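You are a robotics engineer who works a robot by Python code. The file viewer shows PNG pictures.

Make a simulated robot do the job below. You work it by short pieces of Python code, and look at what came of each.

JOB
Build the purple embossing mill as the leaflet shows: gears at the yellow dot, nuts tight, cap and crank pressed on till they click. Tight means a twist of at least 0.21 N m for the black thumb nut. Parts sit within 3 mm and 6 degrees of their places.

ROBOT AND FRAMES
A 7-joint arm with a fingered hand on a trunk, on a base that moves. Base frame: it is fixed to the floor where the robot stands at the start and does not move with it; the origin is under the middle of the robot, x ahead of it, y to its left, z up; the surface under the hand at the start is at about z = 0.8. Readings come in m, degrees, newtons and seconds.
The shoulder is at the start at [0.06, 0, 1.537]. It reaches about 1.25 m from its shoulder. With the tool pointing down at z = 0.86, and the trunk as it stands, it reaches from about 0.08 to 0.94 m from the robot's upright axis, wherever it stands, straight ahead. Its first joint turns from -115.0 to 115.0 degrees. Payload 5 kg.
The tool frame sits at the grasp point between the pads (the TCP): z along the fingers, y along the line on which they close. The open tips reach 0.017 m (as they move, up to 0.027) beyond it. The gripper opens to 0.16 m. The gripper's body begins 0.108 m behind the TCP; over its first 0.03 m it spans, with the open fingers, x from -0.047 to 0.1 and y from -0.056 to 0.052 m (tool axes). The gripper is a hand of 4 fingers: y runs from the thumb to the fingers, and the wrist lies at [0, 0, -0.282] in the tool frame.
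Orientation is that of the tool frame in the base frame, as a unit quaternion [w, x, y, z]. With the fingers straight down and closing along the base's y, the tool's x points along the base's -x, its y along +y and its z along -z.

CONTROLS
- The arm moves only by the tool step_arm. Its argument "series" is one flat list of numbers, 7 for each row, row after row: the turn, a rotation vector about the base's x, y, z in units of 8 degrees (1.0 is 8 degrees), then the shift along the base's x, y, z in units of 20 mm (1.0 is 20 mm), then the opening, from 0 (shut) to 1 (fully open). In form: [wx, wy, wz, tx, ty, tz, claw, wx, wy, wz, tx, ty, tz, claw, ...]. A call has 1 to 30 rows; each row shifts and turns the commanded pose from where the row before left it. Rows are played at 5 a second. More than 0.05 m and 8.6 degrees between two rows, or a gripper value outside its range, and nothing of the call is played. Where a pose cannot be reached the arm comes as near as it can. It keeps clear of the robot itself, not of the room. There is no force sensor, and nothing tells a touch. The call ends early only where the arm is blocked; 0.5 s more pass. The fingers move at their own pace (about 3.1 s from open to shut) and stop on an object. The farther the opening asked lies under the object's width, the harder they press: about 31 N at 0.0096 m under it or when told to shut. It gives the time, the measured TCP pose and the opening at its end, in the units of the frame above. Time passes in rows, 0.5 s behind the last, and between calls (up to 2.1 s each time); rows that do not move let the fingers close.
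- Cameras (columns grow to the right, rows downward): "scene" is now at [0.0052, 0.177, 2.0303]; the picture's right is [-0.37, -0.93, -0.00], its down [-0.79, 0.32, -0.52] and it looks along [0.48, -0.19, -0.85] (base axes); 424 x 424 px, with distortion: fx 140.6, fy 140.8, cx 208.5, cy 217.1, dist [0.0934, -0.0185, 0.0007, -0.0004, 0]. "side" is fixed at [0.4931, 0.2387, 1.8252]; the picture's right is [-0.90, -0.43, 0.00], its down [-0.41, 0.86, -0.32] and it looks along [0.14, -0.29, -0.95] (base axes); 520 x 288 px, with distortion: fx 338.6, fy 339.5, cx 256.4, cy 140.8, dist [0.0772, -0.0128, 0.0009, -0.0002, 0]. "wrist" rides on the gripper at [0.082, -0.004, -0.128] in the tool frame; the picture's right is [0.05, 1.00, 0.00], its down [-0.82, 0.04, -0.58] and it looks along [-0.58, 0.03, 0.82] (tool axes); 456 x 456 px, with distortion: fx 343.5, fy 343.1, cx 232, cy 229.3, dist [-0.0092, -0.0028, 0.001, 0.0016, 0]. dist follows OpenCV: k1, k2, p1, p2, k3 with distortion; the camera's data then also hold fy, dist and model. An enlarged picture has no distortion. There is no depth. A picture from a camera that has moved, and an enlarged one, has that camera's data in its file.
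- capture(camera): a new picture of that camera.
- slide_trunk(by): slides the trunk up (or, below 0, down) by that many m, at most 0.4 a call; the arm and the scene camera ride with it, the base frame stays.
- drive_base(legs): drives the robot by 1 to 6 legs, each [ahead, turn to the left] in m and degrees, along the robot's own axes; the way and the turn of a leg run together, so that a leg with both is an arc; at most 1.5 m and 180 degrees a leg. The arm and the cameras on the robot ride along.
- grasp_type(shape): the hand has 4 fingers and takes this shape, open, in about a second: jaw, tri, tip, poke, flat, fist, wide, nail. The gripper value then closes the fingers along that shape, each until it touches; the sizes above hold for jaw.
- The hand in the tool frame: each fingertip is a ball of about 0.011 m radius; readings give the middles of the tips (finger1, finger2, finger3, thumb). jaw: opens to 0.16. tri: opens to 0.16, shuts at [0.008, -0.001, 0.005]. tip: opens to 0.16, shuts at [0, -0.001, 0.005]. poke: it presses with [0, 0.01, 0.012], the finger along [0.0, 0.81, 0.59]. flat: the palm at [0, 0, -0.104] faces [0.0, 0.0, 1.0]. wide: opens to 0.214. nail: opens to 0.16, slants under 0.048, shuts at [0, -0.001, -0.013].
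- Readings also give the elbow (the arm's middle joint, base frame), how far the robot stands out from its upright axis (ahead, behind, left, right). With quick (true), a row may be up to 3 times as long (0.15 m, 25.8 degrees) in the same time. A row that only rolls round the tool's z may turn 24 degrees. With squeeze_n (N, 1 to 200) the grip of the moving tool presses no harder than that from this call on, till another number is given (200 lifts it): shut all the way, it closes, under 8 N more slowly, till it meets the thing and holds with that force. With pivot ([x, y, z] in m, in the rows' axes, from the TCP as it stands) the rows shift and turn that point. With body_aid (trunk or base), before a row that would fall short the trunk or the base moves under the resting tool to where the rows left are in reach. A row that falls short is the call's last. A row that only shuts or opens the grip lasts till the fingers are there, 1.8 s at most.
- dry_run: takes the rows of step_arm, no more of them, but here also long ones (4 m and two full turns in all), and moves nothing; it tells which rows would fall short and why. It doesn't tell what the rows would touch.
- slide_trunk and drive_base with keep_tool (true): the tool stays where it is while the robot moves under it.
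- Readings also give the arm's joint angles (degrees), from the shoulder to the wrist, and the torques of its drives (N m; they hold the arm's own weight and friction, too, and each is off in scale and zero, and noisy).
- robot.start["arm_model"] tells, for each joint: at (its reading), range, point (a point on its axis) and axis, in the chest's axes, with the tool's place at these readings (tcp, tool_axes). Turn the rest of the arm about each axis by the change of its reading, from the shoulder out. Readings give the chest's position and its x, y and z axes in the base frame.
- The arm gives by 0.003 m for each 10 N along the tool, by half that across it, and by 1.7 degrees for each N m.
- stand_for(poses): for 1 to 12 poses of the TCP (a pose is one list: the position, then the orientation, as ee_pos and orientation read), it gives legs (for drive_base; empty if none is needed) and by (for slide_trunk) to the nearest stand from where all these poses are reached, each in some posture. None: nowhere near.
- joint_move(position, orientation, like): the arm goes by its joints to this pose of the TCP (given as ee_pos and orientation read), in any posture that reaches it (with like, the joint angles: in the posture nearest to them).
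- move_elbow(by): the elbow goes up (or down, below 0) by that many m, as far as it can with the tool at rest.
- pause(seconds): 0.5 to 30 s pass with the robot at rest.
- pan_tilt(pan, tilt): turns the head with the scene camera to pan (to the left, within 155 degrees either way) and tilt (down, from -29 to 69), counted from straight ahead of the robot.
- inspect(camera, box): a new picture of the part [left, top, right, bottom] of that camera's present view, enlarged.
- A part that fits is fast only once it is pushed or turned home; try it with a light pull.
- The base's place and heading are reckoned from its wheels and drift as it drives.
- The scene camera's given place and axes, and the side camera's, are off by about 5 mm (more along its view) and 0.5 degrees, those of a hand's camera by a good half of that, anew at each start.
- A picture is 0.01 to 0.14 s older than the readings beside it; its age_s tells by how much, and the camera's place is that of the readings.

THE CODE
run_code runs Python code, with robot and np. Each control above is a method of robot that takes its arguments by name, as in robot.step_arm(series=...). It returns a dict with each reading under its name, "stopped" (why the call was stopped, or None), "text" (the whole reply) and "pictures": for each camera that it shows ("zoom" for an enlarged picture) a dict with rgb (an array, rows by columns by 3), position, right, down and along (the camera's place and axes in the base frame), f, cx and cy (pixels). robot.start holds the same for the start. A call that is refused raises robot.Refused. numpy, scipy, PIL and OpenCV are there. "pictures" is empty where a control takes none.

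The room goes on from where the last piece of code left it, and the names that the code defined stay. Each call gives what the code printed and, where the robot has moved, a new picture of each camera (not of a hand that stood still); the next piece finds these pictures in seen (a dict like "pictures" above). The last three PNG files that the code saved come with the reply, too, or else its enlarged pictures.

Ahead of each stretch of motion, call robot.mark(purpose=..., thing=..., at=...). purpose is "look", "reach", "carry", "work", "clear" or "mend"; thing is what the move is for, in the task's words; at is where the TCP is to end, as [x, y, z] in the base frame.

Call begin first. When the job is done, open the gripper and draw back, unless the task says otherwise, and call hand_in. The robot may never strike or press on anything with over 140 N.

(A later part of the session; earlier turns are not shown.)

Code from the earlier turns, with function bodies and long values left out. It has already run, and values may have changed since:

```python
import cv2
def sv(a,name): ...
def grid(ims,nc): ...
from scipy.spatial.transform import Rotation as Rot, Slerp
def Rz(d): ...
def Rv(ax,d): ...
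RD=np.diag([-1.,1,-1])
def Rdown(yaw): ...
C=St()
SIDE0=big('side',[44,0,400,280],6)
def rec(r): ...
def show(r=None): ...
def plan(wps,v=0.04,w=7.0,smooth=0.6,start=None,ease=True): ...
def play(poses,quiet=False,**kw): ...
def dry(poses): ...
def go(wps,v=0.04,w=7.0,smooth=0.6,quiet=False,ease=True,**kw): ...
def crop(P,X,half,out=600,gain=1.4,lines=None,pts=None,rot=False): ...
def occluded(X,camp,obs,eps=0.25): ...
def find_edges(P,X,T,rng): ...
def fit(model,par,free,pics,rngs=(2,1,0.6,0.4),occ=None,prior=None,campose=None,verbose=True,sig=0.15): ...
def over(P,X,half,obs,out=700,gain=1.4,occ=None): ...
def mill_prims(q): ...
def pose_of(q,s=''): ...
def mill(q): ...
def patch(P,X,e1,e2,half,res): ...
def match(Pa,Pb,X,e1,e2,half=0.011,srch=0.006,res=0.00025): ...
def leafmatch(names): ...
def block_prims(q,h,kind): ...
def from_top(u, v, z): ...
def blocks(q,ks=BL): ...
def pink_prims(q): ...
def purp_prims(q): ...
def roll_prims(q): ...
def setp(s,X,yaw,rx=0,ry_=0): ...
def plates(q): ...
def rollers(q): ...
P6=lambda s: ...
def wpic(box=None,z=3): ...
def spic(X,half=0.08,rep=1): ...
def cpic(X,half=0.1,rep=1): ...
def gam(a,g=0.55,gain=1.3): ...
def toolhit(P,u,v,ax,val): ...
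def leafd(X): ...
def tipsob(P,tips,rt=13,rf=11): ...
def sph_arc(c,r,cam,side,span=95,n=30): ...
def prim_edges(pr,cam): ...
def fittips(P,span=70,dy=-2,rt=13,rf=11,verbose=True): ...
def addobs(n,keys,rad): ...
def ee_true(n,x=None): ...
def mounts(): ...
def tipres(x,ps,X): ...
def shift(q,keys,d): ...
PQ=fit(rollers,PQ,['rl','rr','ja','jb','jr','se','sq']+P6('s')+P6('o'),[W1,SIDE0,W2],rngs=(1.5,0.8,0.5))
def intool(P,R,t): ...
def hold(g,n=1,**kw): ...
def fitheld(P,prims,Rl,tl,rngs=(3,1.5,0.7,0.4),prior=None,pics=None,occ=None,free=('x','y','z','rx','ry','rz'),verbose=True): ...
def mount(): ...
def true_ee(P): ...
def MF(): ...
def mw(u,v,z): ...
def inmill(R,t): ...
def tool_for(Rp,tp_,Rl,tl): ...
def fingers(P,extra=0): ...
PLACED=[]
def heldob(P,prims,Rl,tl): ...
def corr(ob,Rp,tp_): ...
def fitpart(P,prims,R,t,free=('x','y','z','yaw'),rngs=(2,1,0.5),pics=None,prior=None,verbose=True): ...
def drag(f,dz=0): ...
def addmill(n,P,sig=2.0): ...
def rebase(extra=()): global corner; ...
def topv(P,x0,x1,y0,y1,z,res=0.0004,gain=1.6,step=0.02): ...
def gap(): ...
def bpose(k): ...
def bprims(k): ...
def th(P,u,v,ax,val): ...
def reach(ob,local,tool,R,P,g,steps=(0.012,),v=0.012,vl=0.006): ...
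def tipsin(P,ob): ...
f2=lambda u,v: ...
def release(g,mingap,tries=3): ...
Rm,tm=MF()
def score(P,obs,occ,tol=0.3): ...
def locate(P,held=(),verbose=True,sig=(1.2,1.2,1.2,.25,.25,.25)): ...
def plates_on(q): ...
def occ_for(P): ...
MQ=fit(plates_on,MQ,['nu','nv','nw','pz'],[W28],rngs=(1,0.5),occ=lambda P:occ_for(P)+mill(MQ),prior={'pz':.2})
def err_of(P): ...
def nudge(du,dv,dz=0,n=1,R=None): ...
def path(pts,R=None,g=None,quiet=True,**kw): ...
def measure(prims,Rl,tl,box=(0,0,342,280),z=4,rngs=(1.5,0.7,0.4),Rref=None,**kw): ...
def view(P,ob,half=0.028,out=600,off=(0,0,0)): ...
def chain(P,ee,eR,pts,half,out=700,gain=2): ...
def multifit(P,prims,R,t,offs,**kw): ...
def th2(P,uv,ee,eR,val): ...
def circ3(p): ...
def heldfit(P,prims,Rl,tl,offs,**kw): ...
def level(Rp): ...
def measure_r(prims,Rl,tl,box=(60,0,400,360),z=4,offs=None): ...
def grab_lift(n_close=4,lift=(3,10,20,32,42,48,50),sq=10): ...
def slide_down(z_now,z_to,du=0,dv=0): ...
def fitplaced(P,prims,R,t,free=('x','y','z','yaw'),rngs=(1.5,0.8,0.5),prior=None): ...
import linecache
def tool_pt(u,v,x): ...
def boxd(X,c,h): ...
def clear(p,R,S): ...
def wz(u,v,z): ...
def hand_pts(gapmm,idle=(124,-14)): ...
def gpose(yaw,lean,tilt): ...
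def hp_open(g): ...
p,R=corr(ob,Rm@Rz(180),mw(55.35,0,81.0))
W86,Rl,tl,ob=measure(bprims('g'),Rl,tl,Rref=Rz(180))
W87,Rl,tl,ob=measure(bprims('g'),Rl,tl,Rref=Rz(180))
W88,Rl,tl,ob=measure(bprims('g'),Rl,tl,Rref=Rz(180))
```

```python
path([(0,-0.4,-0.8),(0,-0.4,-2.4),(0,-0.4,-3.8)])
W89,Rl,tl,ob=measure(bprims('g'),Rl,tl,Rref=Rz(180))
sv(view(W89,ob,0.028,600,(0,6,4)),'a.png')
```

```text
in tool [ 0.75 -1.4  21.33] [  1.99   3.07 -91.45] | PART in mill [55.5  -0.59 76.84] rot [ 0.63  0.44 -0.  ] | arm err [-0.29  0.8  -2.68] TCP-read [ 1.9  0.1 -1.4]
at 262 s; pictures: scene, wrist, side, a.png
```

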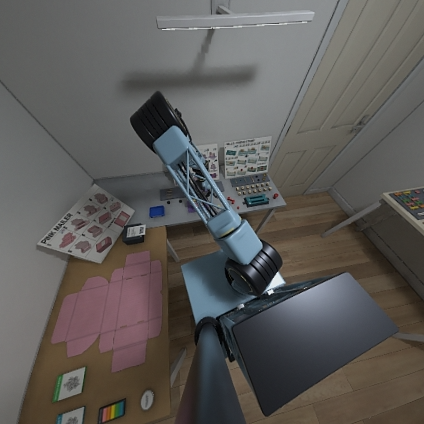

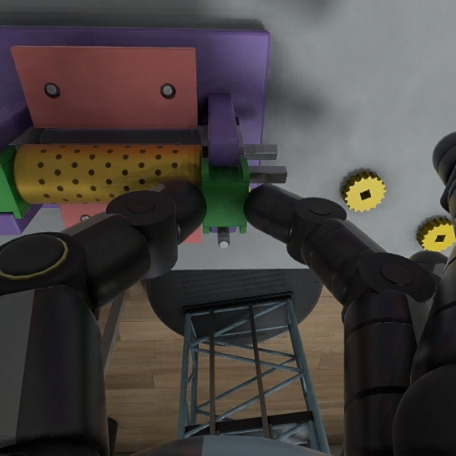

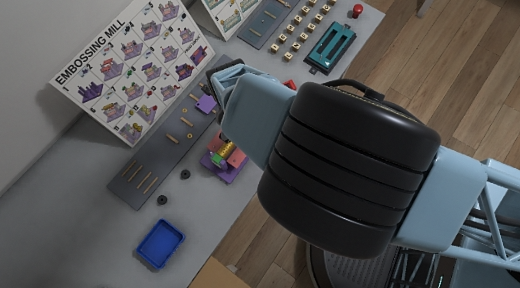

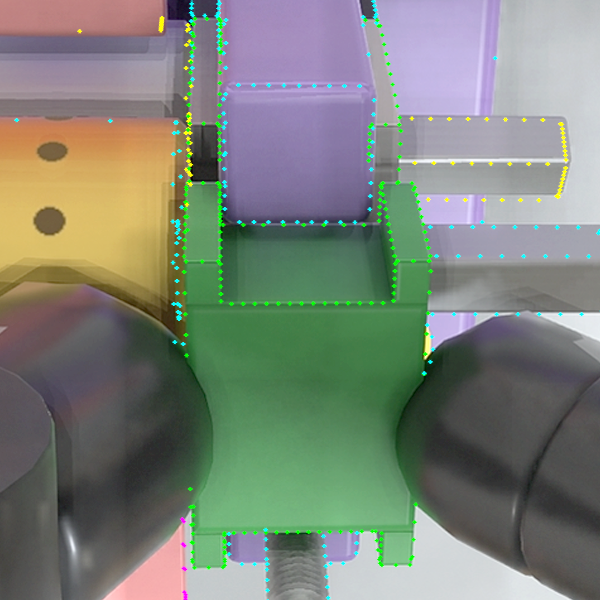

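```python
robot.mark(purpose='clear',thing='second green block',at=[float(x) for x in C.p+[0,0,0.04]])
release(0.19,22.5)
W90=wpic([0,0,342,280],4);locate(W90)
o=fitplaced(W90,bprims('g'),Rm,mw(55.15,0,63.6))
sv(view(W90,o,0.028,600,(0,6,12)),'a.png')
SD=spic([0.84,-0.14,0.82],0.10)
sv(gam(over(SD,[0.84,-0.14,0.82],0.10,[(*pose_of(PQ,'c'),purp_prims(PQ))],700,1.5),0.9),'b.png')
print(pose_of(PQ,'c'))
```

```text
locate scores [526, 526, 525] TCP-read [ 0.49 -0.28 -0.47] rot [ 0.07 -0.01  0.19]
placed at [55.26 -0.73 62.86] [-0.  -0.   0.1]
(array([[-0.18969008,  0.98181895, -0.00701529],
       [-0.98183695, -0.18965676,  0.00514956],
       [ 0.00372544,  0.00786469,  0.99996213]]), array([ 0.83685058, -0.14222292,  0.82106787]))
at 264 s; pictures: scene, wrist, side, a.png, b.png
```

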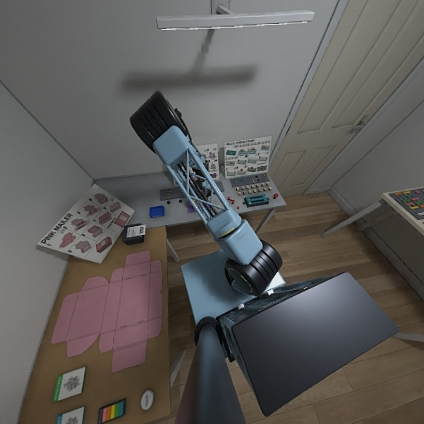

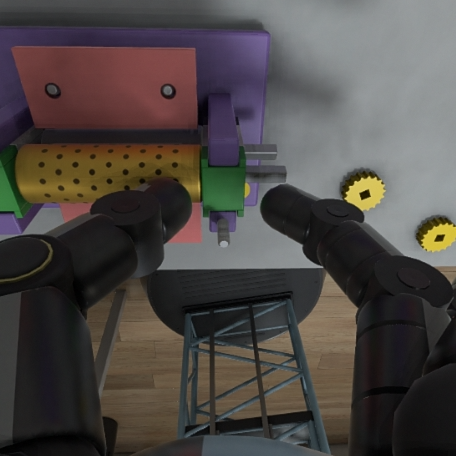

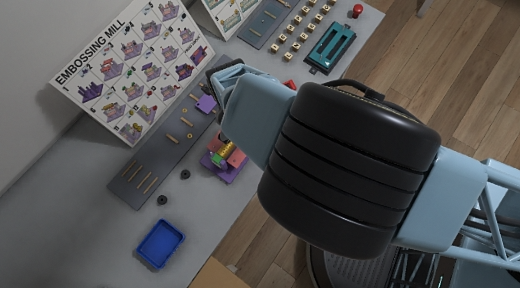

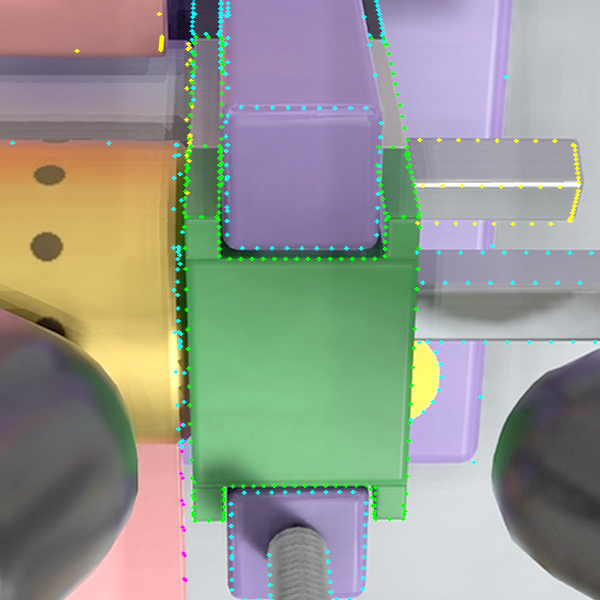

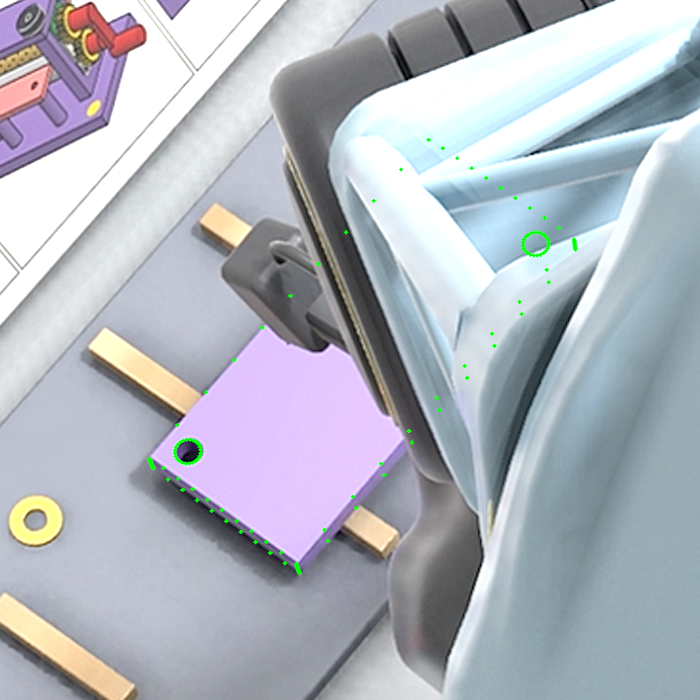

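```python
PLACED.append((Rm,mw(55.25,-0.4,63.5),bprims('g')))
Rc,tc=pose_of(PQ,'c')
```

```text
at 264 s; pictures: none, as the robot has not moved
```

```python
def rect(P,R,t,hu,hv,res=0.25,gain=1.0,step=10):
    """top view in a part frame: u to the right, v up (mm)"""
    us=np.arange(-hu,hu,res);vs=np.arange(hv,-hv,-res);U,V=np.meshgrid(us,vs)
    X=t+(np.stack([U,V,0*U],-1)/1000)@R.T
    c=(X-P.p)@P.R;px=P.cx+P.f*c[...,0]/c[...,2];py=P.cy+P.f*c[...,1]/c[...,2]
    im=cv2.remap(P.rgb,px.astype(np.float32),py.astype(np.float32),cv2.INTER_CUBIC)
    im=np.clip(im*gain,0,255).astype(np.uint8).copy()
    if step:
        for a in np.arange(-(hu//step)*step,hu,step):
            x=int((a+hu)/res);cv2.line(im,(x,0),(x,8),(255,255,0),1);cv2.putText(im,'%d'%a,(x-10,20),0,0.35,(255,255,0),1)
        for b in np.arange(-(hv//step)*step,hv,step):
            y=int((hv-b)/res);cv2.line(im,(0,y),(8,y),(255,255,0),1);cv2.putText(im,'%d'%b,(10,y+4),0,0.35,(255,255,0),1)
    return im
Rc0=Rz(-100.9)
sv(rect(SIDE0,Rc0,np.array([tc[0],tc[1],0.8133]),110,90,0.25,1.5),'a.png')
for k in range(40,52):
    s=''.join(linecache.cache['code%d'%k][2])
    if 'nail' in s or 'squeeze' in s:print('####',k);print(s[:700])
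```

```text
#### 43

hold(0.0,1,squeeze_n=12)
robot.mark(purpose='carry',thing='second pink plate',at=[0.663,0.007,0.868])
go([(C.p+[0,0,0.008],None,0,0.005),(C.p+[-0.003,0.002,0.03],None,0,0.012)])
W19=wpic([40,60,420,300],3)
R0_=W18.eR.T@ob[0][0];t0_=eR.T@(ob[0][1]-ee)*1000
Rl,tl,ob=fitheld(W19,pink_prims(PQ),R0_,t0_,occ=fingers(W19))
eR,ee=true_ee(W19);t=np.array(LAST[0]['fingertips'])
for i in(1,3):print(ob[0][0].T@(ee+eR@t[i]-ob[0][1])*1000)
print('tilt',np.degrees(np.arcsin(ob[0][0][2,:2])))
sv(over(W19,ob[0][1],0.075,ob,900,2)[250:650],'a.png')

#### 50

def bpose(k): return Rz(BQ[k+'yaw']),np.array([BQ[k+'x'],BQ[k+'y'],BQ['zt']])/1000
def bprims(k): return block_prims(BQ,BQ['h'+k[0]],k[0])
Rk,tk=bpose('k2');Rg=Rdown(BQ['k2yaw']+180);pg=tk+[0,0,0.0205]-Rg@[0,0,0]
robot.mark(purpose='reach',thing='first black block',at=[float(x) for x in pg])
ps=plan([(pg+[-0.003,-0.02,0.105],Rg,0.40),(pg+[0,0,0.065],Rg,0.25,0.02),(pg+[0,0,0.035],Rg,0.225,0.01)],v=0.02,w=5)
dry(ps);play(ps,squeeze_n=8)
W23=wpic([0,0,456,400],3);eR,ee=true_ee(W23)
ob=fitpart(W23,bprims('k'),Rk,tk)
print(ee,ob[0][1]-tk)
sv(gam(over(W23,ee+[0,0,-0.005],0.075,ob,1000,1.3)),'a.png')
at 264 s; pictures: a.png
```

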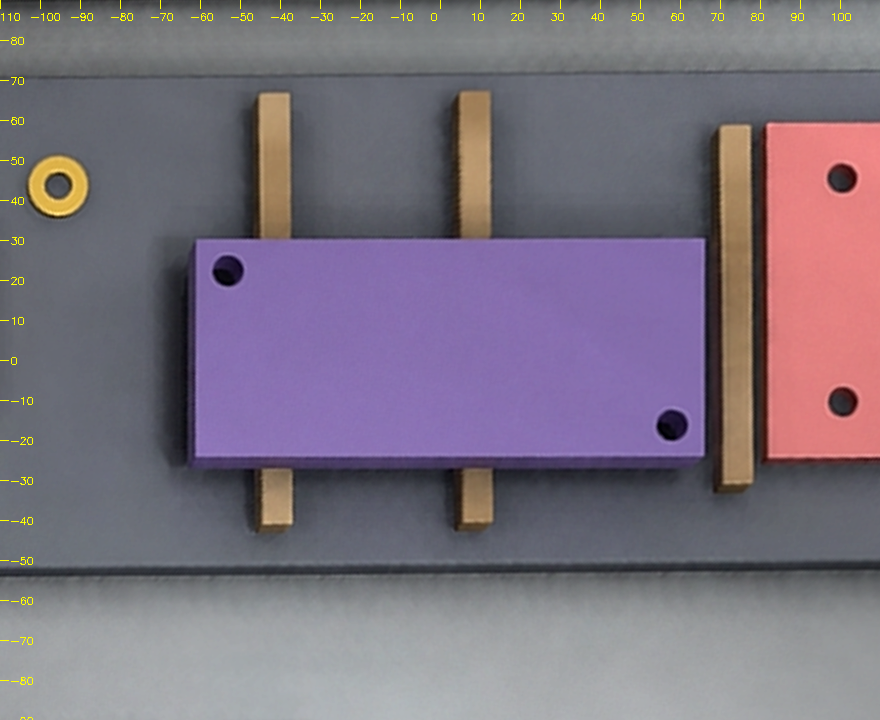

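```python
Rc0=Rz(-100.9);Rg=Rv(Rc0[:,0],1.2)@Rc0@RD
pg=tc+Rc0@[0.0238,0,0]-Rg@[0,-0.0005,0.005]
go([(C.p+[0,0,0.015],None,0.22,0.01),(C.p+[0.008,-0.005,0.045],Rdown(-183),0.45,0.02)],quiet=True)
robot.mark(purpose='reach',thing='purple top plate',at=[float(x) for x in pg])
rec(robot.grasp_type(shape='jaw'));C.g=1
ps=plan([(np.array([0.77,-0.12,0.955]),Rdown(-140),0.68),(pg+[-0.008,0.003,0.075],Rg,0.44),(pg+[0,0,0.03],Rg,0.42,0.012)],v=0.025,w=7)
dry(ps)
print([round(1000*min(leafd(p+R@np.array([x,y,z])) for x in(-0.043,0.043) for y,z in((0.025+0.08*g,0.017),(min(0.101,0.065+0.08*g),-0.05)))) for p,R,g in ps],[round(clear(p,R,hp_open(g))[0]) for p,R,g in ps])
play(ps)
W91=wpic([80,0,380,330],3)
ob=multifit(W91,purp_prims(PQ),Rc0,tc,[(a,b,0) for a in(-2,0,2) for b in(-1.5,1.5)],rngs=(2,1,0.5),free=('x','y','z','yaw'));tipsin(W91,ob)
sv(gam(over(W91,ob[0][1],0.09,ob,800),0.9),'a.png')
```

```text
18 rows: every row is in reach
[224, 206, 188, 171, 157, 144, 132, 120, 109, 99, 90, 83, 76, 69, 61, 55, 51, 51] [40, 46, 49, 47, 44, 45, 43, 41, 44, 54, 67, 82, 88, 84, 78, 74, 72, 72]
t 270.2 stop None pos [0.8337, -0.166, 0.8543] err mm [ 1.  -0.3 -1.8] rot err [-0.03  0.23 -0.06] grip 0.0678
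 tips [[0.0299, 0.0451, 0.0063], [0.0003, 0.0451, 0.0057], [-0.0302, 0.0435, 0.0052], [0.0, -0.0457, 0.0037]] 
 q [2.7, 64.6, -15.2, 78.1, 21.9, 39.1, -15.5] tau [0.5, -47.56, -3.23, -10.48, 0.13, -0.19, 0.22] chest z 1.2869
scores [57, 57, 57, 44, 24, 16] shift [ 1.44 -0.98  1.22]
tips in part frame [array([23.4, 47.7, 27.1]), array([ 23.6, -43.1,  27.4])]
at 270 s; pictures: scene, wrist, side, a.png
```

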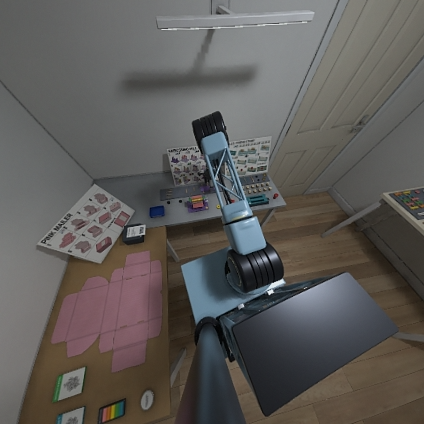

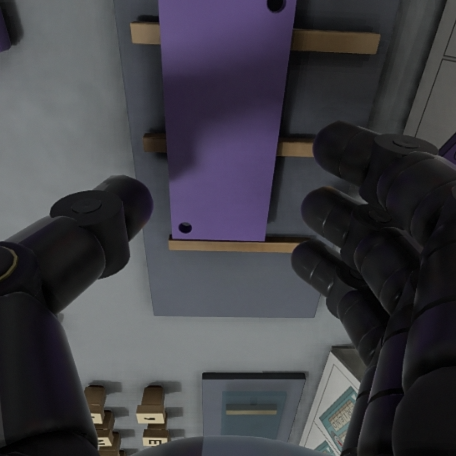

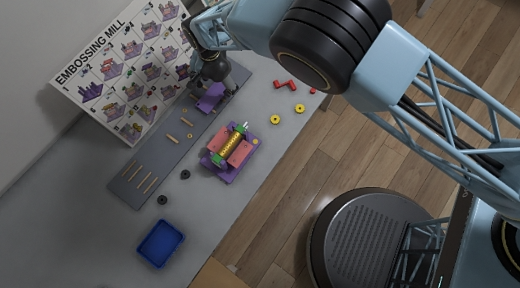

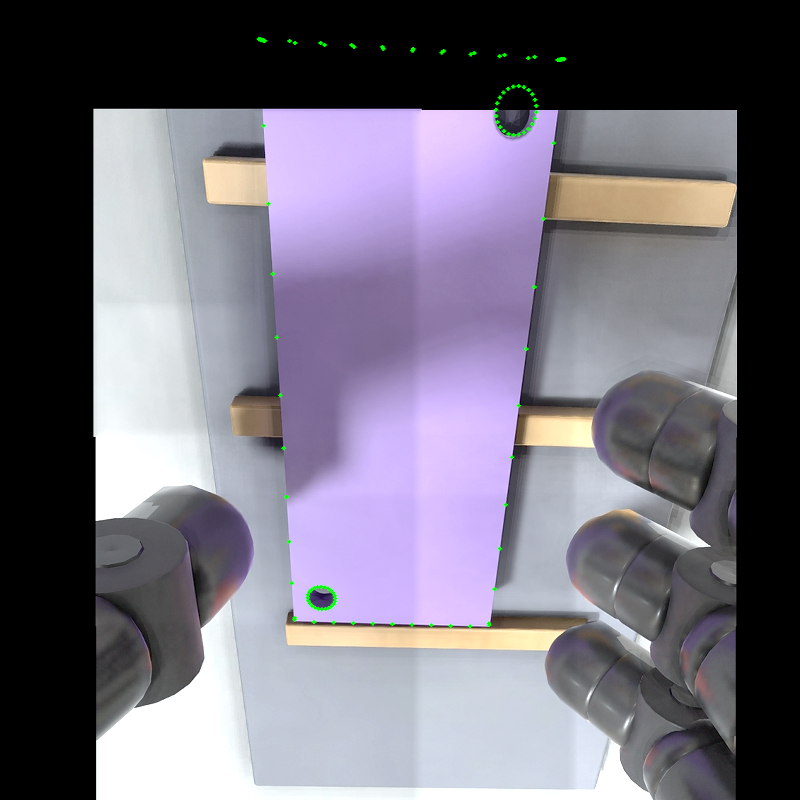

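```python
def purp2(q):
    pr=purp_prims(q);L,Wd=q['ul'],q['uw']
    return pr+[('seg',(-L,s*Wd,0),(L,s*Wd,0),50) for s in(1,-1)]+[('seg',(s*L,-Wd,0),(s*L,Wd,0),20) for s in(1,-1)]
res=[]
for dz in(-1,0,1,2):
  for du in(-1.5,0,1.5,3):
    o=fitpart(W91,purp2(PQ),ob[0][0],ob[0][1]+Rc0@np.array([du,0,dz])/1000,free=('x','y','z','yaw','ry'),rngs=(1.5,0.8,0.5),prior={'ry':1},verbose=False);res.append((score(W91,o,fingers(W91,1)),o))
res.sort(key=lambda a:-a[0]);ob=res[0][1];print([round(a[0]) for a in res]);print(Rc0.T@(ob[0][1]-tc)*1000,Rot.from_matrix(Rc0.T@ob[0][0]).as_rotvec(degrees=True));tipsin(W91,ob)
print({k:PQ[k] for k in('ul','uw','ut','uh','uk','uhr')})
sv(np.vstack([rect(W91,ob[0][0],ob[0][1]+[0,0,-0.008],80,60,0.2,1.8),rect(W91,ob[0][0],ob[0][1],80,35,0.2,1.8)]),'a.png')
```

```text
[173, 173, 173, 173, 173, 173, 173, 173, 173, 173, 152, 152, 152, 151, 150, 130]
[ 1.41774813 -0.98026951  1.43376151] [-0.00003423  0.18433844  0.02127965]
tips in part frame [array([23.4, 47.7, 27. ]), array([ 23.5, -43.1,  27.3])]
{'ul': np.float64(63.141606871725656), 'uw': np.float64(26.834642539720832), 'ut': np.float64(7.944239637197901), 'uh': np.float64(55.11017211540165), 'uk': np.float64(19.190005951730367), 'uhr': np.float64(3.7125114669097616)}
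at 270 s; pictures: a.png
```

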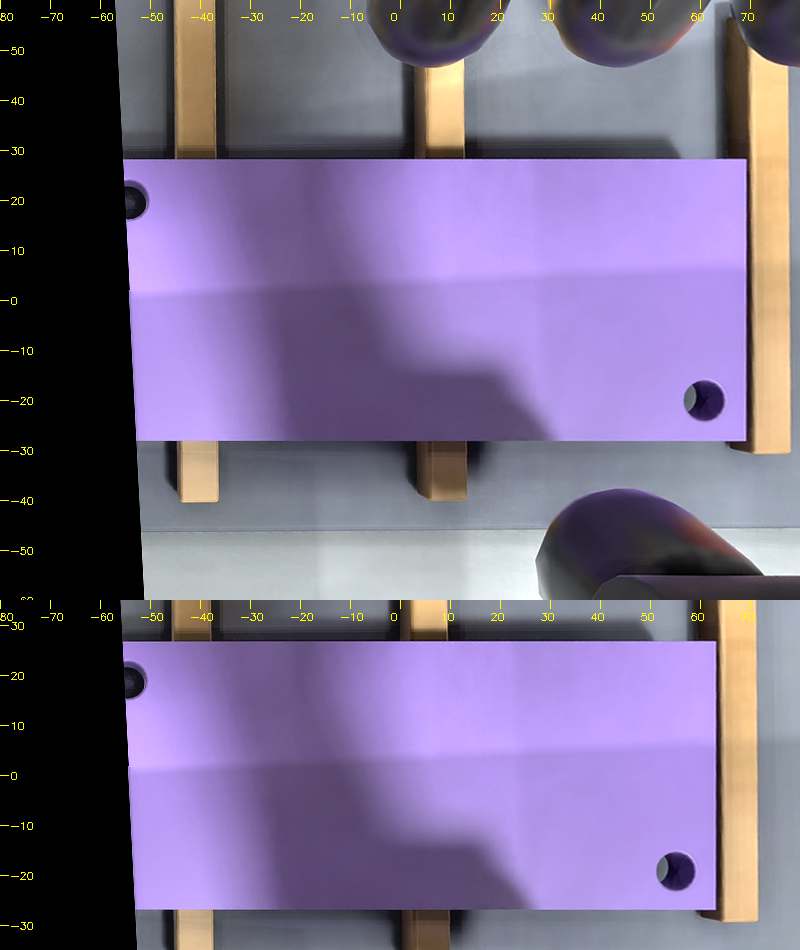

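```python
Rc0=Rz(np.degrees(np.arctan2(ob[0][0][1,0],ob[0][0][0,0])));Rg=Rv(Rc0[:,0],1.2)@Rc0@RD
ob0=[(Rc0,ob[0][1],ob[0][2])]
reach(ob0,[24.3,0,0.8],[0,-0.3,4.9],Rg,W91,0.40)
W92=wpic([80,0,380,330],3)
ob=multifit(W92,purp2(PQ),*ob[0][:2],[(a,0,b) for a in(-1.5,0,1.5) for b in(-1,1)],rngs=(1.5,0.8,0.5),free=('x','y','z','yaw'));tipsin(W92,ob)
sv(gam(over(W92,ob[0][1],0.09,ob,800),0.9),'a.png')
```

```text
t 271.7 stop None pos [0.831, -0.1666, 0.8296] err mm [ 0.6 -0.7 -0.4] rot err [ 0.03 -0.02 -0.16] grip 0.0633
 tips [[0.0302, 0.0424, 0.0057], [-0.0005, 0.043, 0.0073], [-0.0308, 0.042, 0.0058], [-0.0001, -0.043, 0.0038]] 
 q [3.2, 66.7, -14.6, 77.6, 22.1, 37.4, -15.7] tau [0.26, -47.9, -3.84, -11.36, 0.18, -0.14, 0.23] chest z 1.2869
scores [174, 173, 173, 173, 173, 120] shift [-0.08  0.23  0.89]
tips in part frame [array([25. , 42.7, -0.8]), array([ 24.4, -43.4,   1.1])]
at 272 s; pictures: scene, wrist, side, a.png
```

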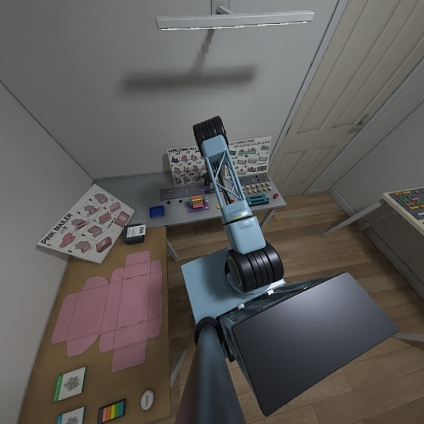

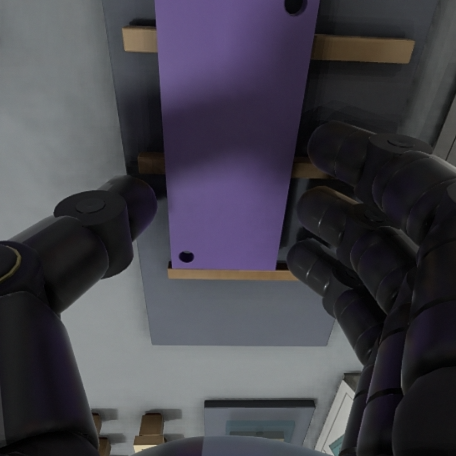

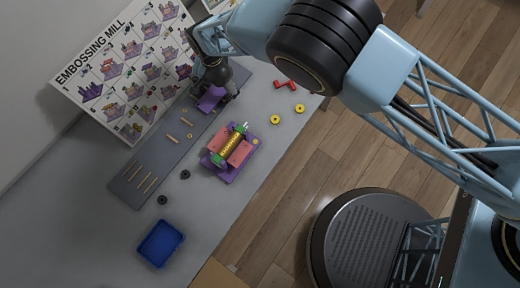

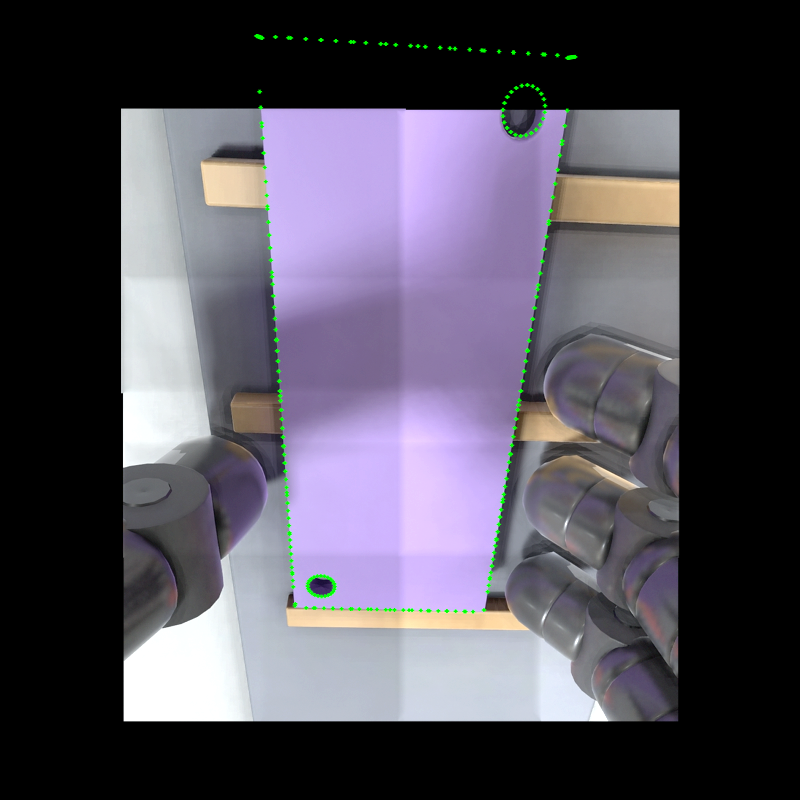

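```python
p1=C.p+[0,0,-0.0003]
play([(p1,C.R,0.37),(p1,C.R,0.0)],squeeze_n=12,quiet=True)
print(gap())
if gap()>52: hold(0.0,1)
robot.mark(purpose='carry',thing='purple top plate',at=[0.697,-0.024,0.905])
eR,ee=true_ee(W92);Rl=eR.T@ob[0][0];tl=eR.T@(ob[0][1]-ee)*1000
go([(C.p+[0,0,0.006],None,0,0.004),(C.p+[-0.002,0,0.02],None,0,0.008)])
W93=wpic([80,0,380,330],3)
Rl,tl,ob=heldfit(W93,purp2(PQ),Rl,tl,[(a,c,b) for a in(-1,1) for b in(-2,0,2) for c in(-1.5,1.5)],rngs=(1.5,0.7,0.4),free=('x','y','z','yaw','rx','ry'));tipsin(W93,ob)
print(tl,inmill(*ob[0][:2])[1],ob[0][1])
sv(gam(over(W93,ob[0][1],0.09,ob,700),0.9),'a.png')
```

```text
51.000000000000014
t 274.8 stop None pos [0.8285, -0.1666, 0.85] err mm [ 0.1 -0.7  0.3] rot err [-0.13 -0.01 -0.16] grip 0.0501
 tips [[0.0299, 0.0329, 0.0054], [0.0, 0.0344, 0.006], [-0.0305, 0.0349, 0.0055], [0.0003, -0.0393, 0.0038]] 
 q [3.0, 64.7, -14.8, 79.0, 21.7, 38.0, -15.6] tau [0.08, -48.52, -4.26, -11.91, 0.11, -0.15, 0.21] chest z 1.2869
scores [132, 132, 130, 111, 110, 92, 88, 53, 49, 46, 45, 31] shift [ 0.25 -2.07 -0.7 ]
tips in part frame [array([24.8, 35.7,  0.5]), array([ 23.1, -38. ,   1.9])]
[24.12387627 -1.78481044  6.22334119] [ 0.61010484 -0.56847784 -0.1663348 ] [ 0.83129971 -0.14439894  0.84133791]
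at 275 s; pictures: scene, wrist, side, a.png
```

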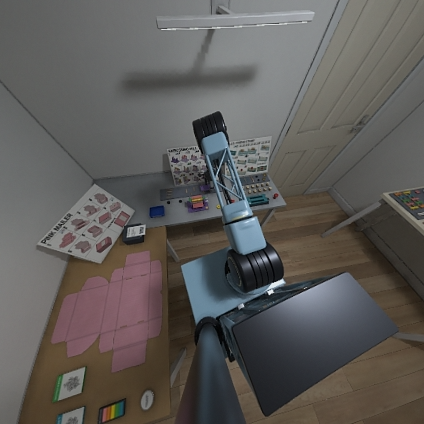

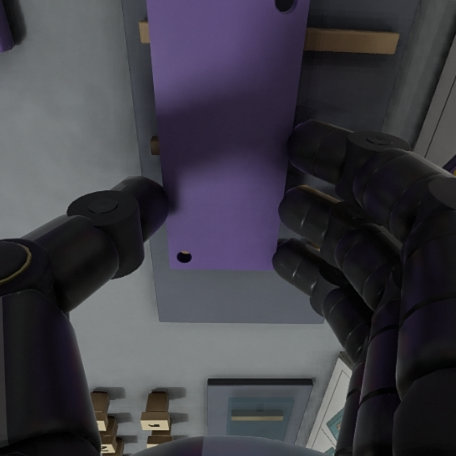

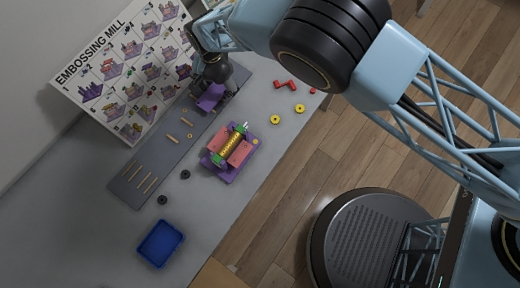

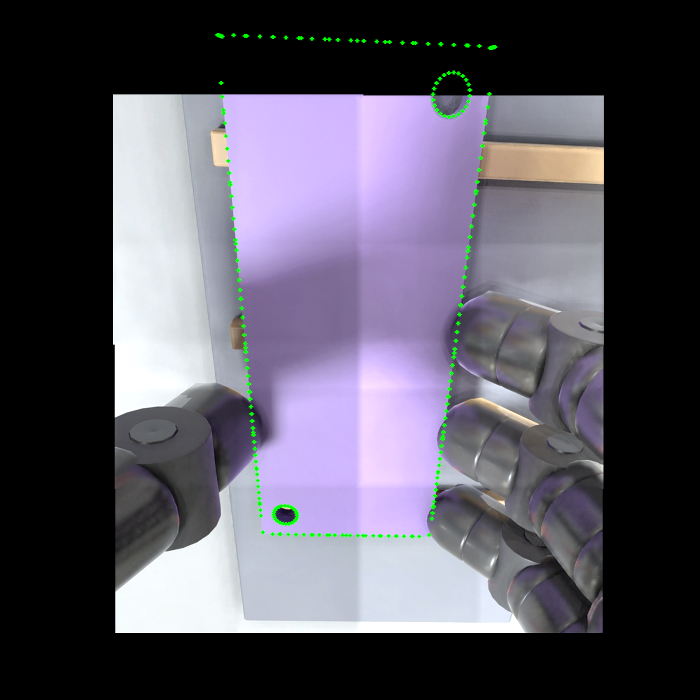

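```python
pT,RT=tool_for(Rm,mw(0.6,0.4,98.3+8+6),Rl,tl);print(pT)
ps=plan([(C.p+[-0.01,0.008,0.06],None,0,0.02),(np.array([0.765,-0.10,0.952]),RT,0),(pT+[0.004,-0.004,0.02],RT,0),(pT,RT,0,0.008)],v=0.028,smooth=0.8)
dry(ps);print([round(clear(p,R,hp_open(0.31))[0]) for p,R,g in ps]);play(ps)
def measure_p(Rl,tl,box=(60,0,400,360),z=4):
    P=wpic(list(box),z);pr=purp2(PQ)
    locate(P,heldob(P,pr,Rl,tl))
    Rl,tl,ob=fitheld(P,pr,Rl,tl,occ=fingers(P,-1),rngs=(1.2,0.7,0.4),verbose=False)
    t,r=inmill(*ob[0][:2]);print('in tool',np.round(tl,2),'| PART in mill',np.round(t,2),'rot',np.round(r,2),'| arm err',err_of(P))
    print('holes',[np.round(Rm.T@(ob[0][1]+ob[0][0]@np.array([s*PQ['uh'],-s*PQ['uk'],-8])/1000-tm)*1000,2) for s in(1,-1)])
    return P,Rl,tl,ob
W94,Rl,tl,ob=measure_p(Rl,tl)
print([p for p in mill_prims(MQ) if p[0] in('cyl','circ')][-6:])
sv(view(W94,ob,0.085,1000)[:,150:850],'a.png')
sv(grid([view(W94,ob,0.012,500,(-55,19,0)),view(W94,ob,0.012,500,(55,-19,0))],2),'b.png')
```

```text
[ 0.69797658 -0.02488233  0.93054049]
15 rows: every row is in reach
[76, 82, 87, 83, 69, 55, 46, 41, 28, 23, 25, 25, 22, 21, 21]
t 278.0 stop None pos [0.6977, -0.0253, 0.93] err mm [-0.3 -0.4 -0.5] rot err [-0.36  0.25 -0.27] grip 0.0501
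 tips [[0.0299, 0.0329, 0.0054], [0.0, 0.0344, 0.006], [-0.0305, 0.0349, 0.0055], [0.0003, -0.0393, 0.0038]] 
 q [-9.3, 47.0, -14.9, 107.0, 23.0, 28.6, -10.3] tau [0.52, -39.15, -3.05, -9.71, 0.2, -0.01, 0.27] chest z 1.2854
locate scores [93, 92, 92] TCP-read [ 1.2   0.36 -0.02] rot [ 0.24 -0.13  0.15]
in tool [24.26 -1.8   6.57] | PART in mill [  0.37   1.34 111.34] rot [ 0.17 -0.67 -0.06] | arm err [-0.1   0.92 -0.56]
holes [array([ 55.55, -17.89, 103.93]), array([-54.62,  20.61, 102.75])]
[('cyl', (np.float64(28.120534028907453), np.float64(-38.16739590725019), np.float64(21.322568643693845)), 2, np.float64(6.8869122762299355), np.float64(21.322568643693845)), ('circ', (np.float64(28.120534028907453), np.float64(-38.16739590725019), np.float64(47.42914847195628)), 2, np.float64(2.230406786276199)), ('cyl', (np.float64(28.120534028907453), np.float64(38.16739590725019), np.float64(21.322568643693845)), 2, np.float64(6.8869122762299355), np.float64(21.322568643693845)), ('circ', (np.float64(28.120534028907453), np.float64(38.16739590725019), np.float64(47.42914847195628)), 2, np.float64(2.230406786276199)), ('circ', (np.float64(55.14932768288238), np.float64(-19.253232424110976), np.float64(98.32979767496636)), 2, np.float64(1.9370559013401474)), ('circ', (np.float64(70.44840003216345), np.float64(-44.14371315480359), 0.2), 2, np.float64(8.106074606761904))]
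at 278 s; pictures: scene, wrist, side, a.png, b.png
```

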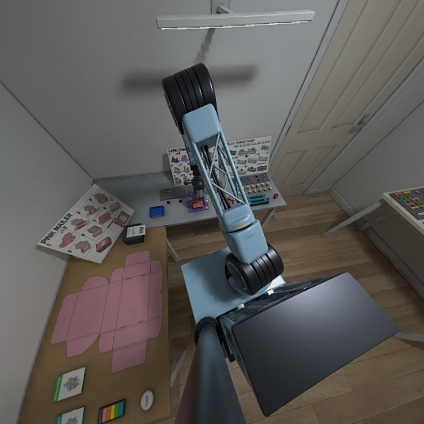

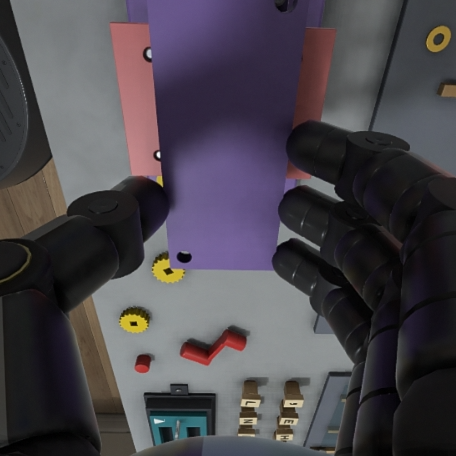

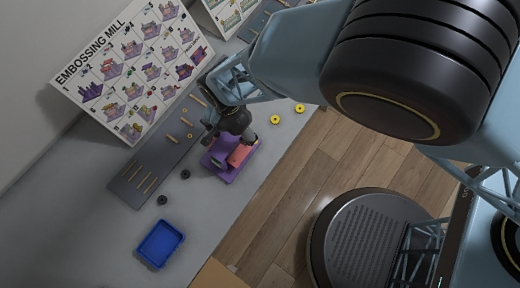

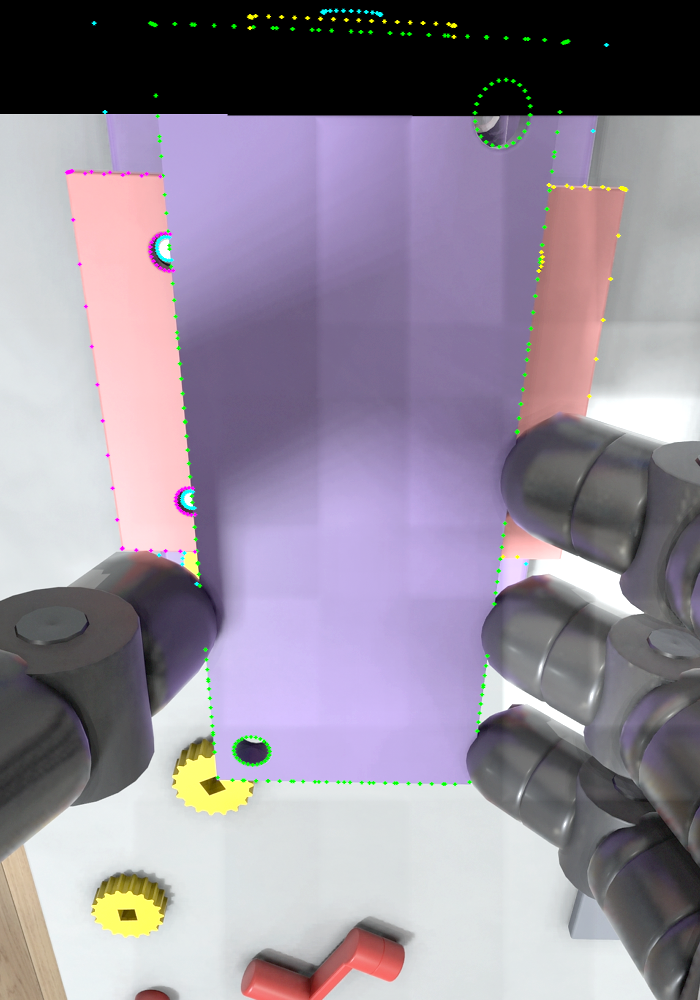

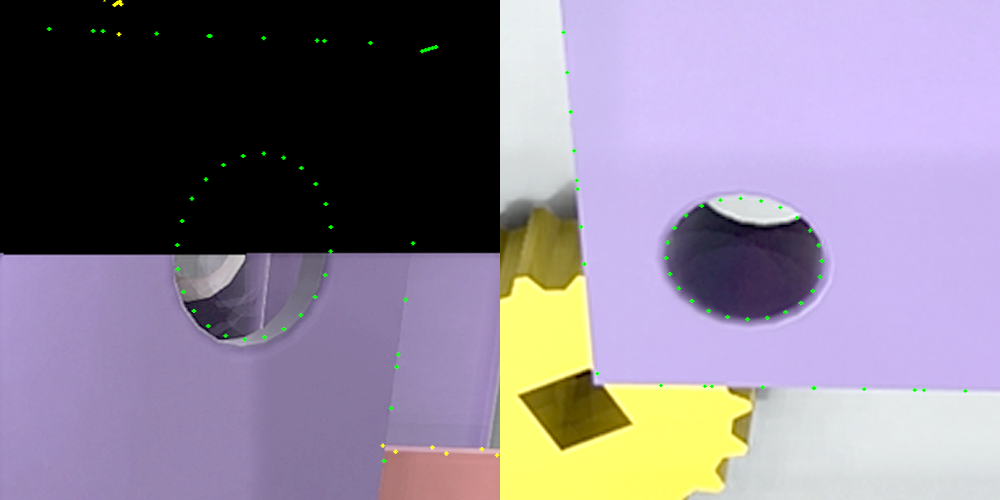

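```python
p,R=corr(ob,Rm,mw(0.0,0.15,98.3+8+1.3))
play([((p+C.p)/2,R,0),(p,R,0)],quiet=True)
W95,Rl,tl,ob=measure_p(Rl,tl)
def studs():return [(Rm,tm,[('circ',(s*55.15,-s*19.25,98.3),2,1.94) for s in(1,-1)]+[('circ',(s*55.15,-s*19.25,97.2),2,3.0) for s in(1,-1)])]
def holeview(P,ob):
    out=[]
    for s in(-1,1):
        X=mw(s*55.15,-s*19.25,100);im=gam(crop(P,X,0.011,500,1.5),0.8).copy();M=crop.M
        out.append(im)
    return grid(out,2)
sv(np.vstack([holeview(W95,ob),grid([gam(over(W95,mw(s*55.15,-s*19.25,100),0.011,studs(),500,1.5),0.8) for s in(-1,1)],2)]),'a.png')
```

```text
locate scores [103, 102, 102] TCP-read [-0.04 -0.16  0.22] rot [ 0.11 -0.04  0.2 ]
in tool [24.33 -1.79  6.57] | PART in mill [ -0.66   0.63 107.52] rot [ 0.17  0.03 -0.01] | arm err [-0.69  1.37 -0.69]
holes [array([ 54.44, -18.54,  99.43]), array([-55.77,  19.86,  99.61])]
at 279 s; pictures: scene, wrist, side, a.png
```

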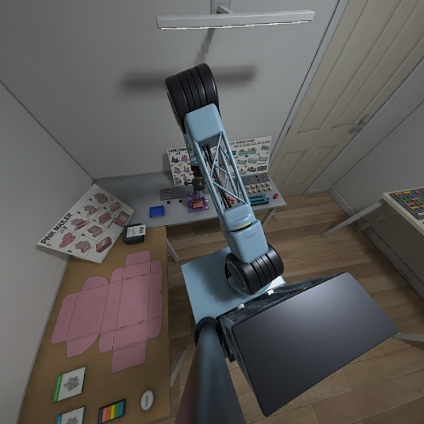

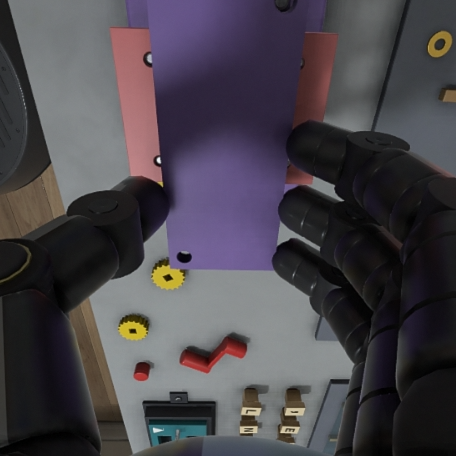

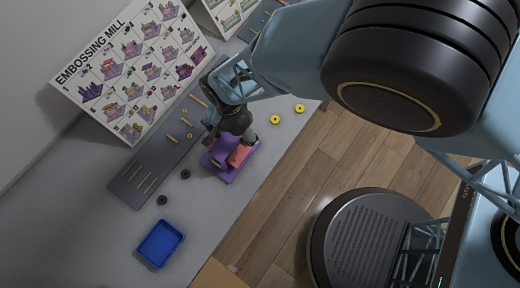

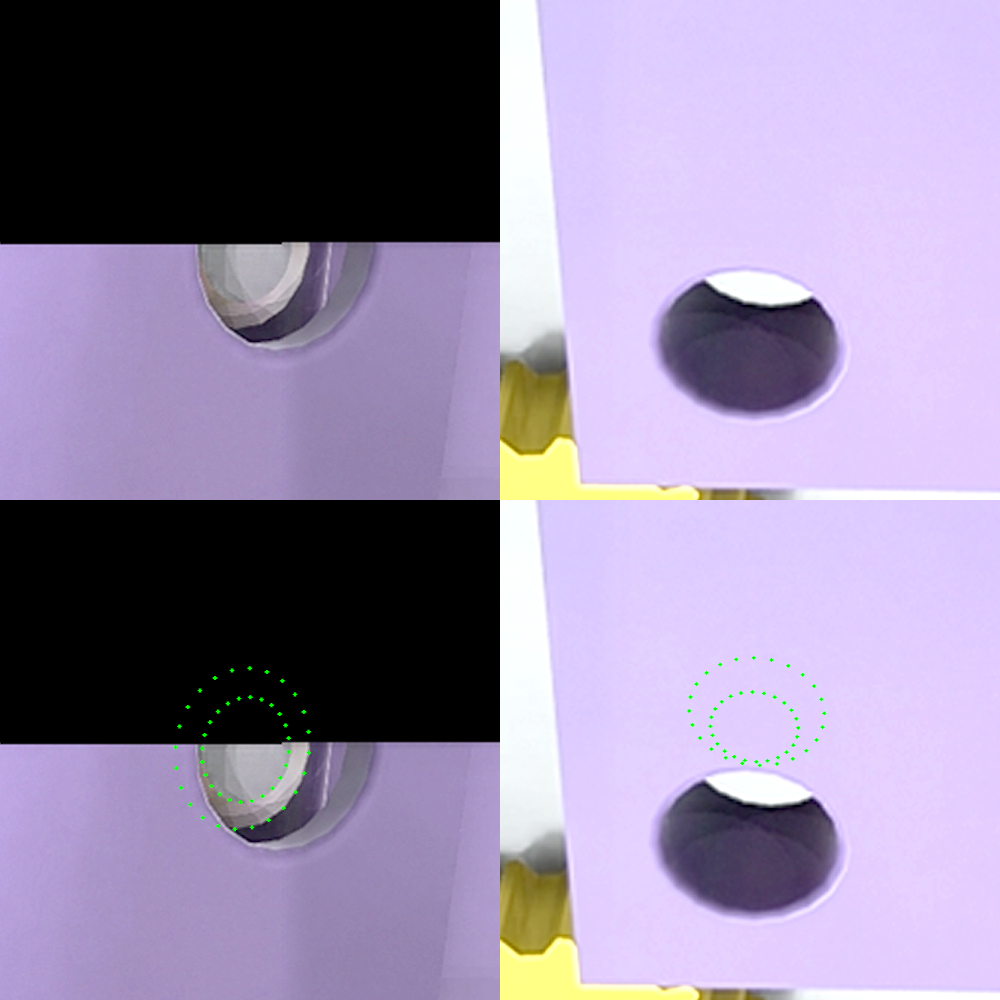

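```python
path([(0.3,-0.5,-0.7),(0.35,-0.55,-2.5),(0.35,-0.55,-4.5),(0.35,-0.55,-6.5)])
W96,Rl,tl,ob=measure_p(Rl,tl)
sv(holeview(W96,ob),'a.png')
```

```text
locate scores [106, 105, 103] TCP-read [ 1.14  1.35 -1.32] rot [ 0.17 -0.13  0.25]
in tool [24.34 -1.79  6.67] | PART in mill [ -0.04   0.47 100.78] rot [ 0.17 -0.13 -0.07] | arm err [-0.4   1.71 -0.84]
holes [array([ 55.07, -18.76,  92.85]), array([-55.11,  19.74,  92.71])]
at 280 s; pictures: scene, wrist, side, a.png
```

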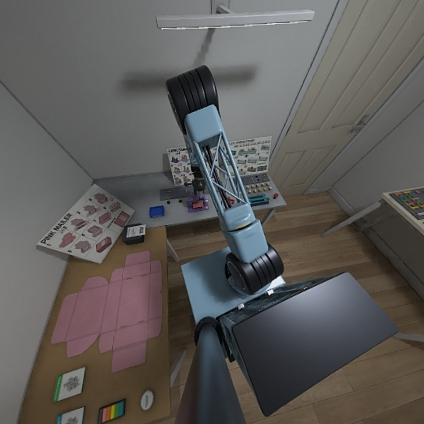

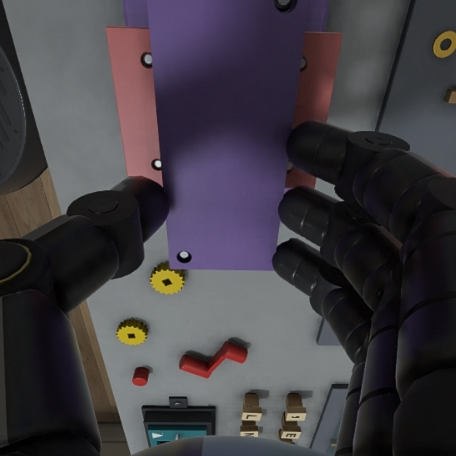

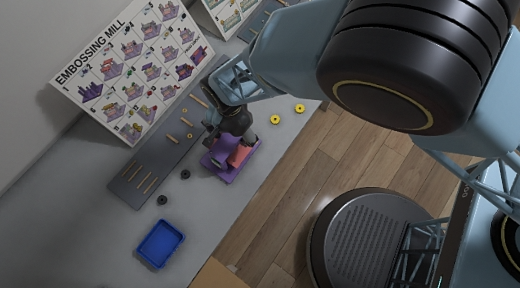

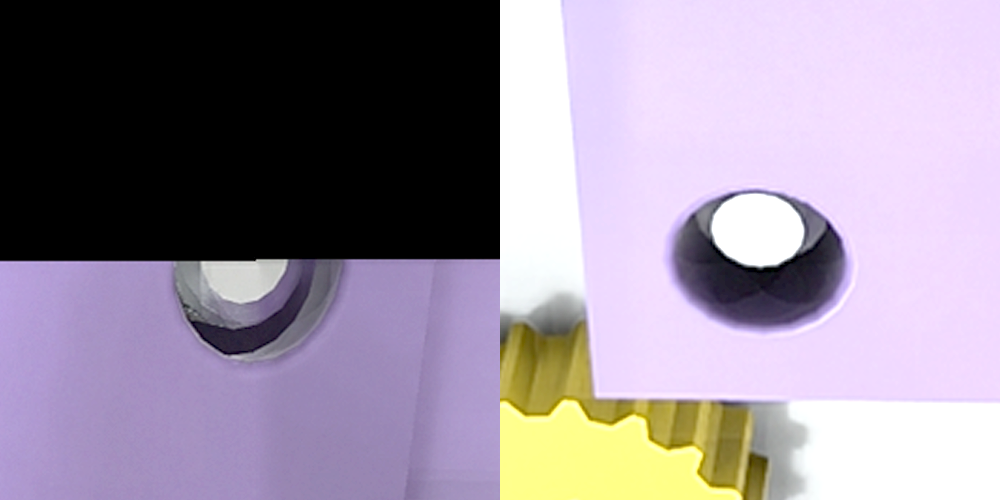

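```python
path([(0,-0.2,-2.5),(0,-0.3,-6),(0,-0.3,-9.5),(0,-0.3,-12),(0,-0.3,-13.1)])
W97,Rl,tl,ob=measure_p(Rl,tl)
sv(holeview(W97,ob),'a.png')
```

```text
locate scores [213, 212, 212] TCP-read [-0.69  0.82  0.45] rot [ 0.1  -0.1   0.07]
in tool [24.75 -1.88  7.22] | PART in mill [-0.83 -0.23 89.85] rot [-0.92  0.02 -0.24] | arm err [-0.75  1.31  1.83]
holes [array([ 54.2 , -19.78,  82.15]), array([-55.86,  19.06,  81.56])]
at 281 s; pictures: scene, wrist, side, a.png
```

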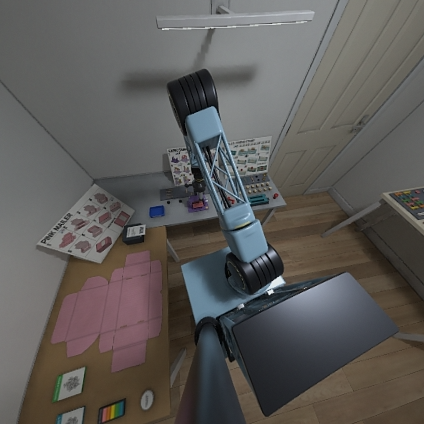

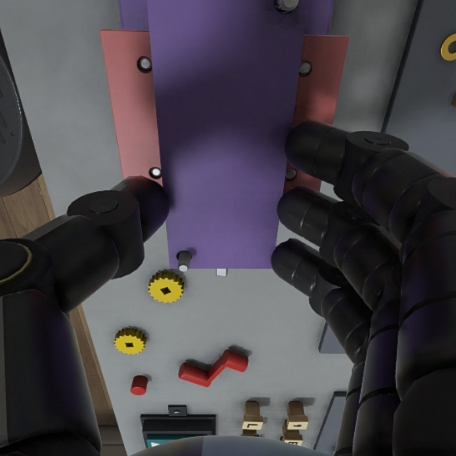

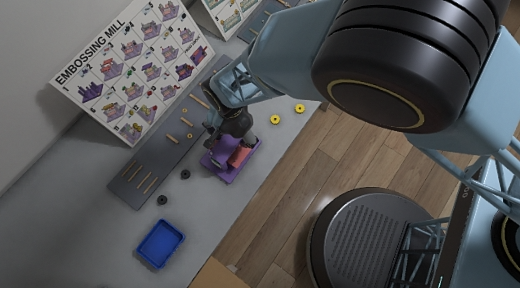

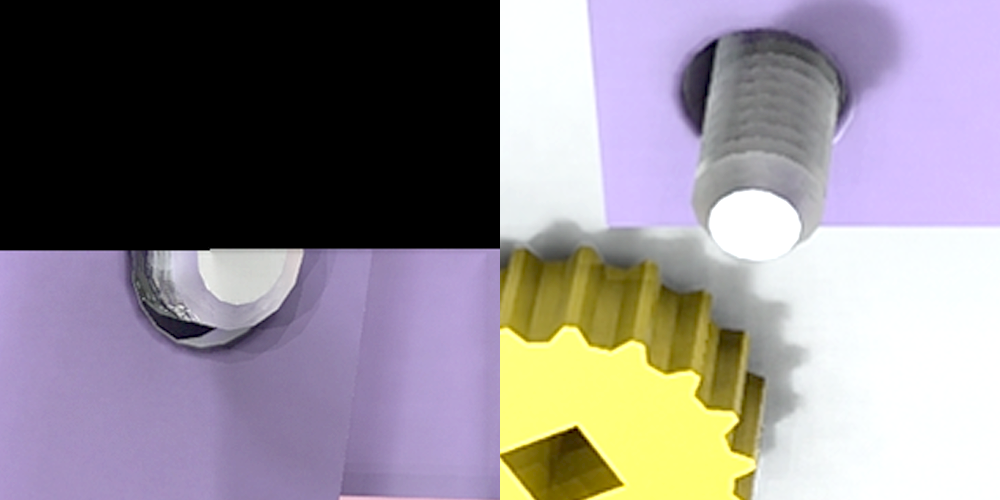

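```python
show();print(C.p, (C.p-tm)[2]*1000)
print(W96.ee-W97.ee, (W96.p-W97.p))
sv(gam(over(W97,mw(0,0,80),0.085,mill(MQ)+PLACED[:2]+studs(),1000,1.3,occ=[]),0.8)[:,150:850],'a.png')
SD=spic(mw(0,0,70),0.09);sv(gam(over(SD,mw(0,0,70),0.09,mill(MQ)+ob,800,1.5),0.9),'b.png')
```

```text
t 281.0 stop None pos [0.6981, -0.0249, 0.9083] err mm [ 2.1 -0.3  1.4] rot err [ 0.02 -0.55 -0.4 ] grip 0.05
 tips [[0.0299, 0.0329, 0.0054], [0.0004, 0.0328, 0.0067], [-0.0302, 0.0341, 0.0047], [0.0003, -0.0393, 0.0038]] 
 q [-7.3, 48.6, -12.7, 107.1, 24.1, 26.0, -11.8] tau [0.46, -35.12, -2.11, -7.0, 0.17, 0.0, 0.18] chest z 1.2869
[ 0.69598601 -0.02459777  0.90691805] 94.80260583785861
[-0.0012 -0.001   0.0122] [ 0.00129068 -0.00029489  0.01026794]
at 281 s; pictures: a.png, b.png
```

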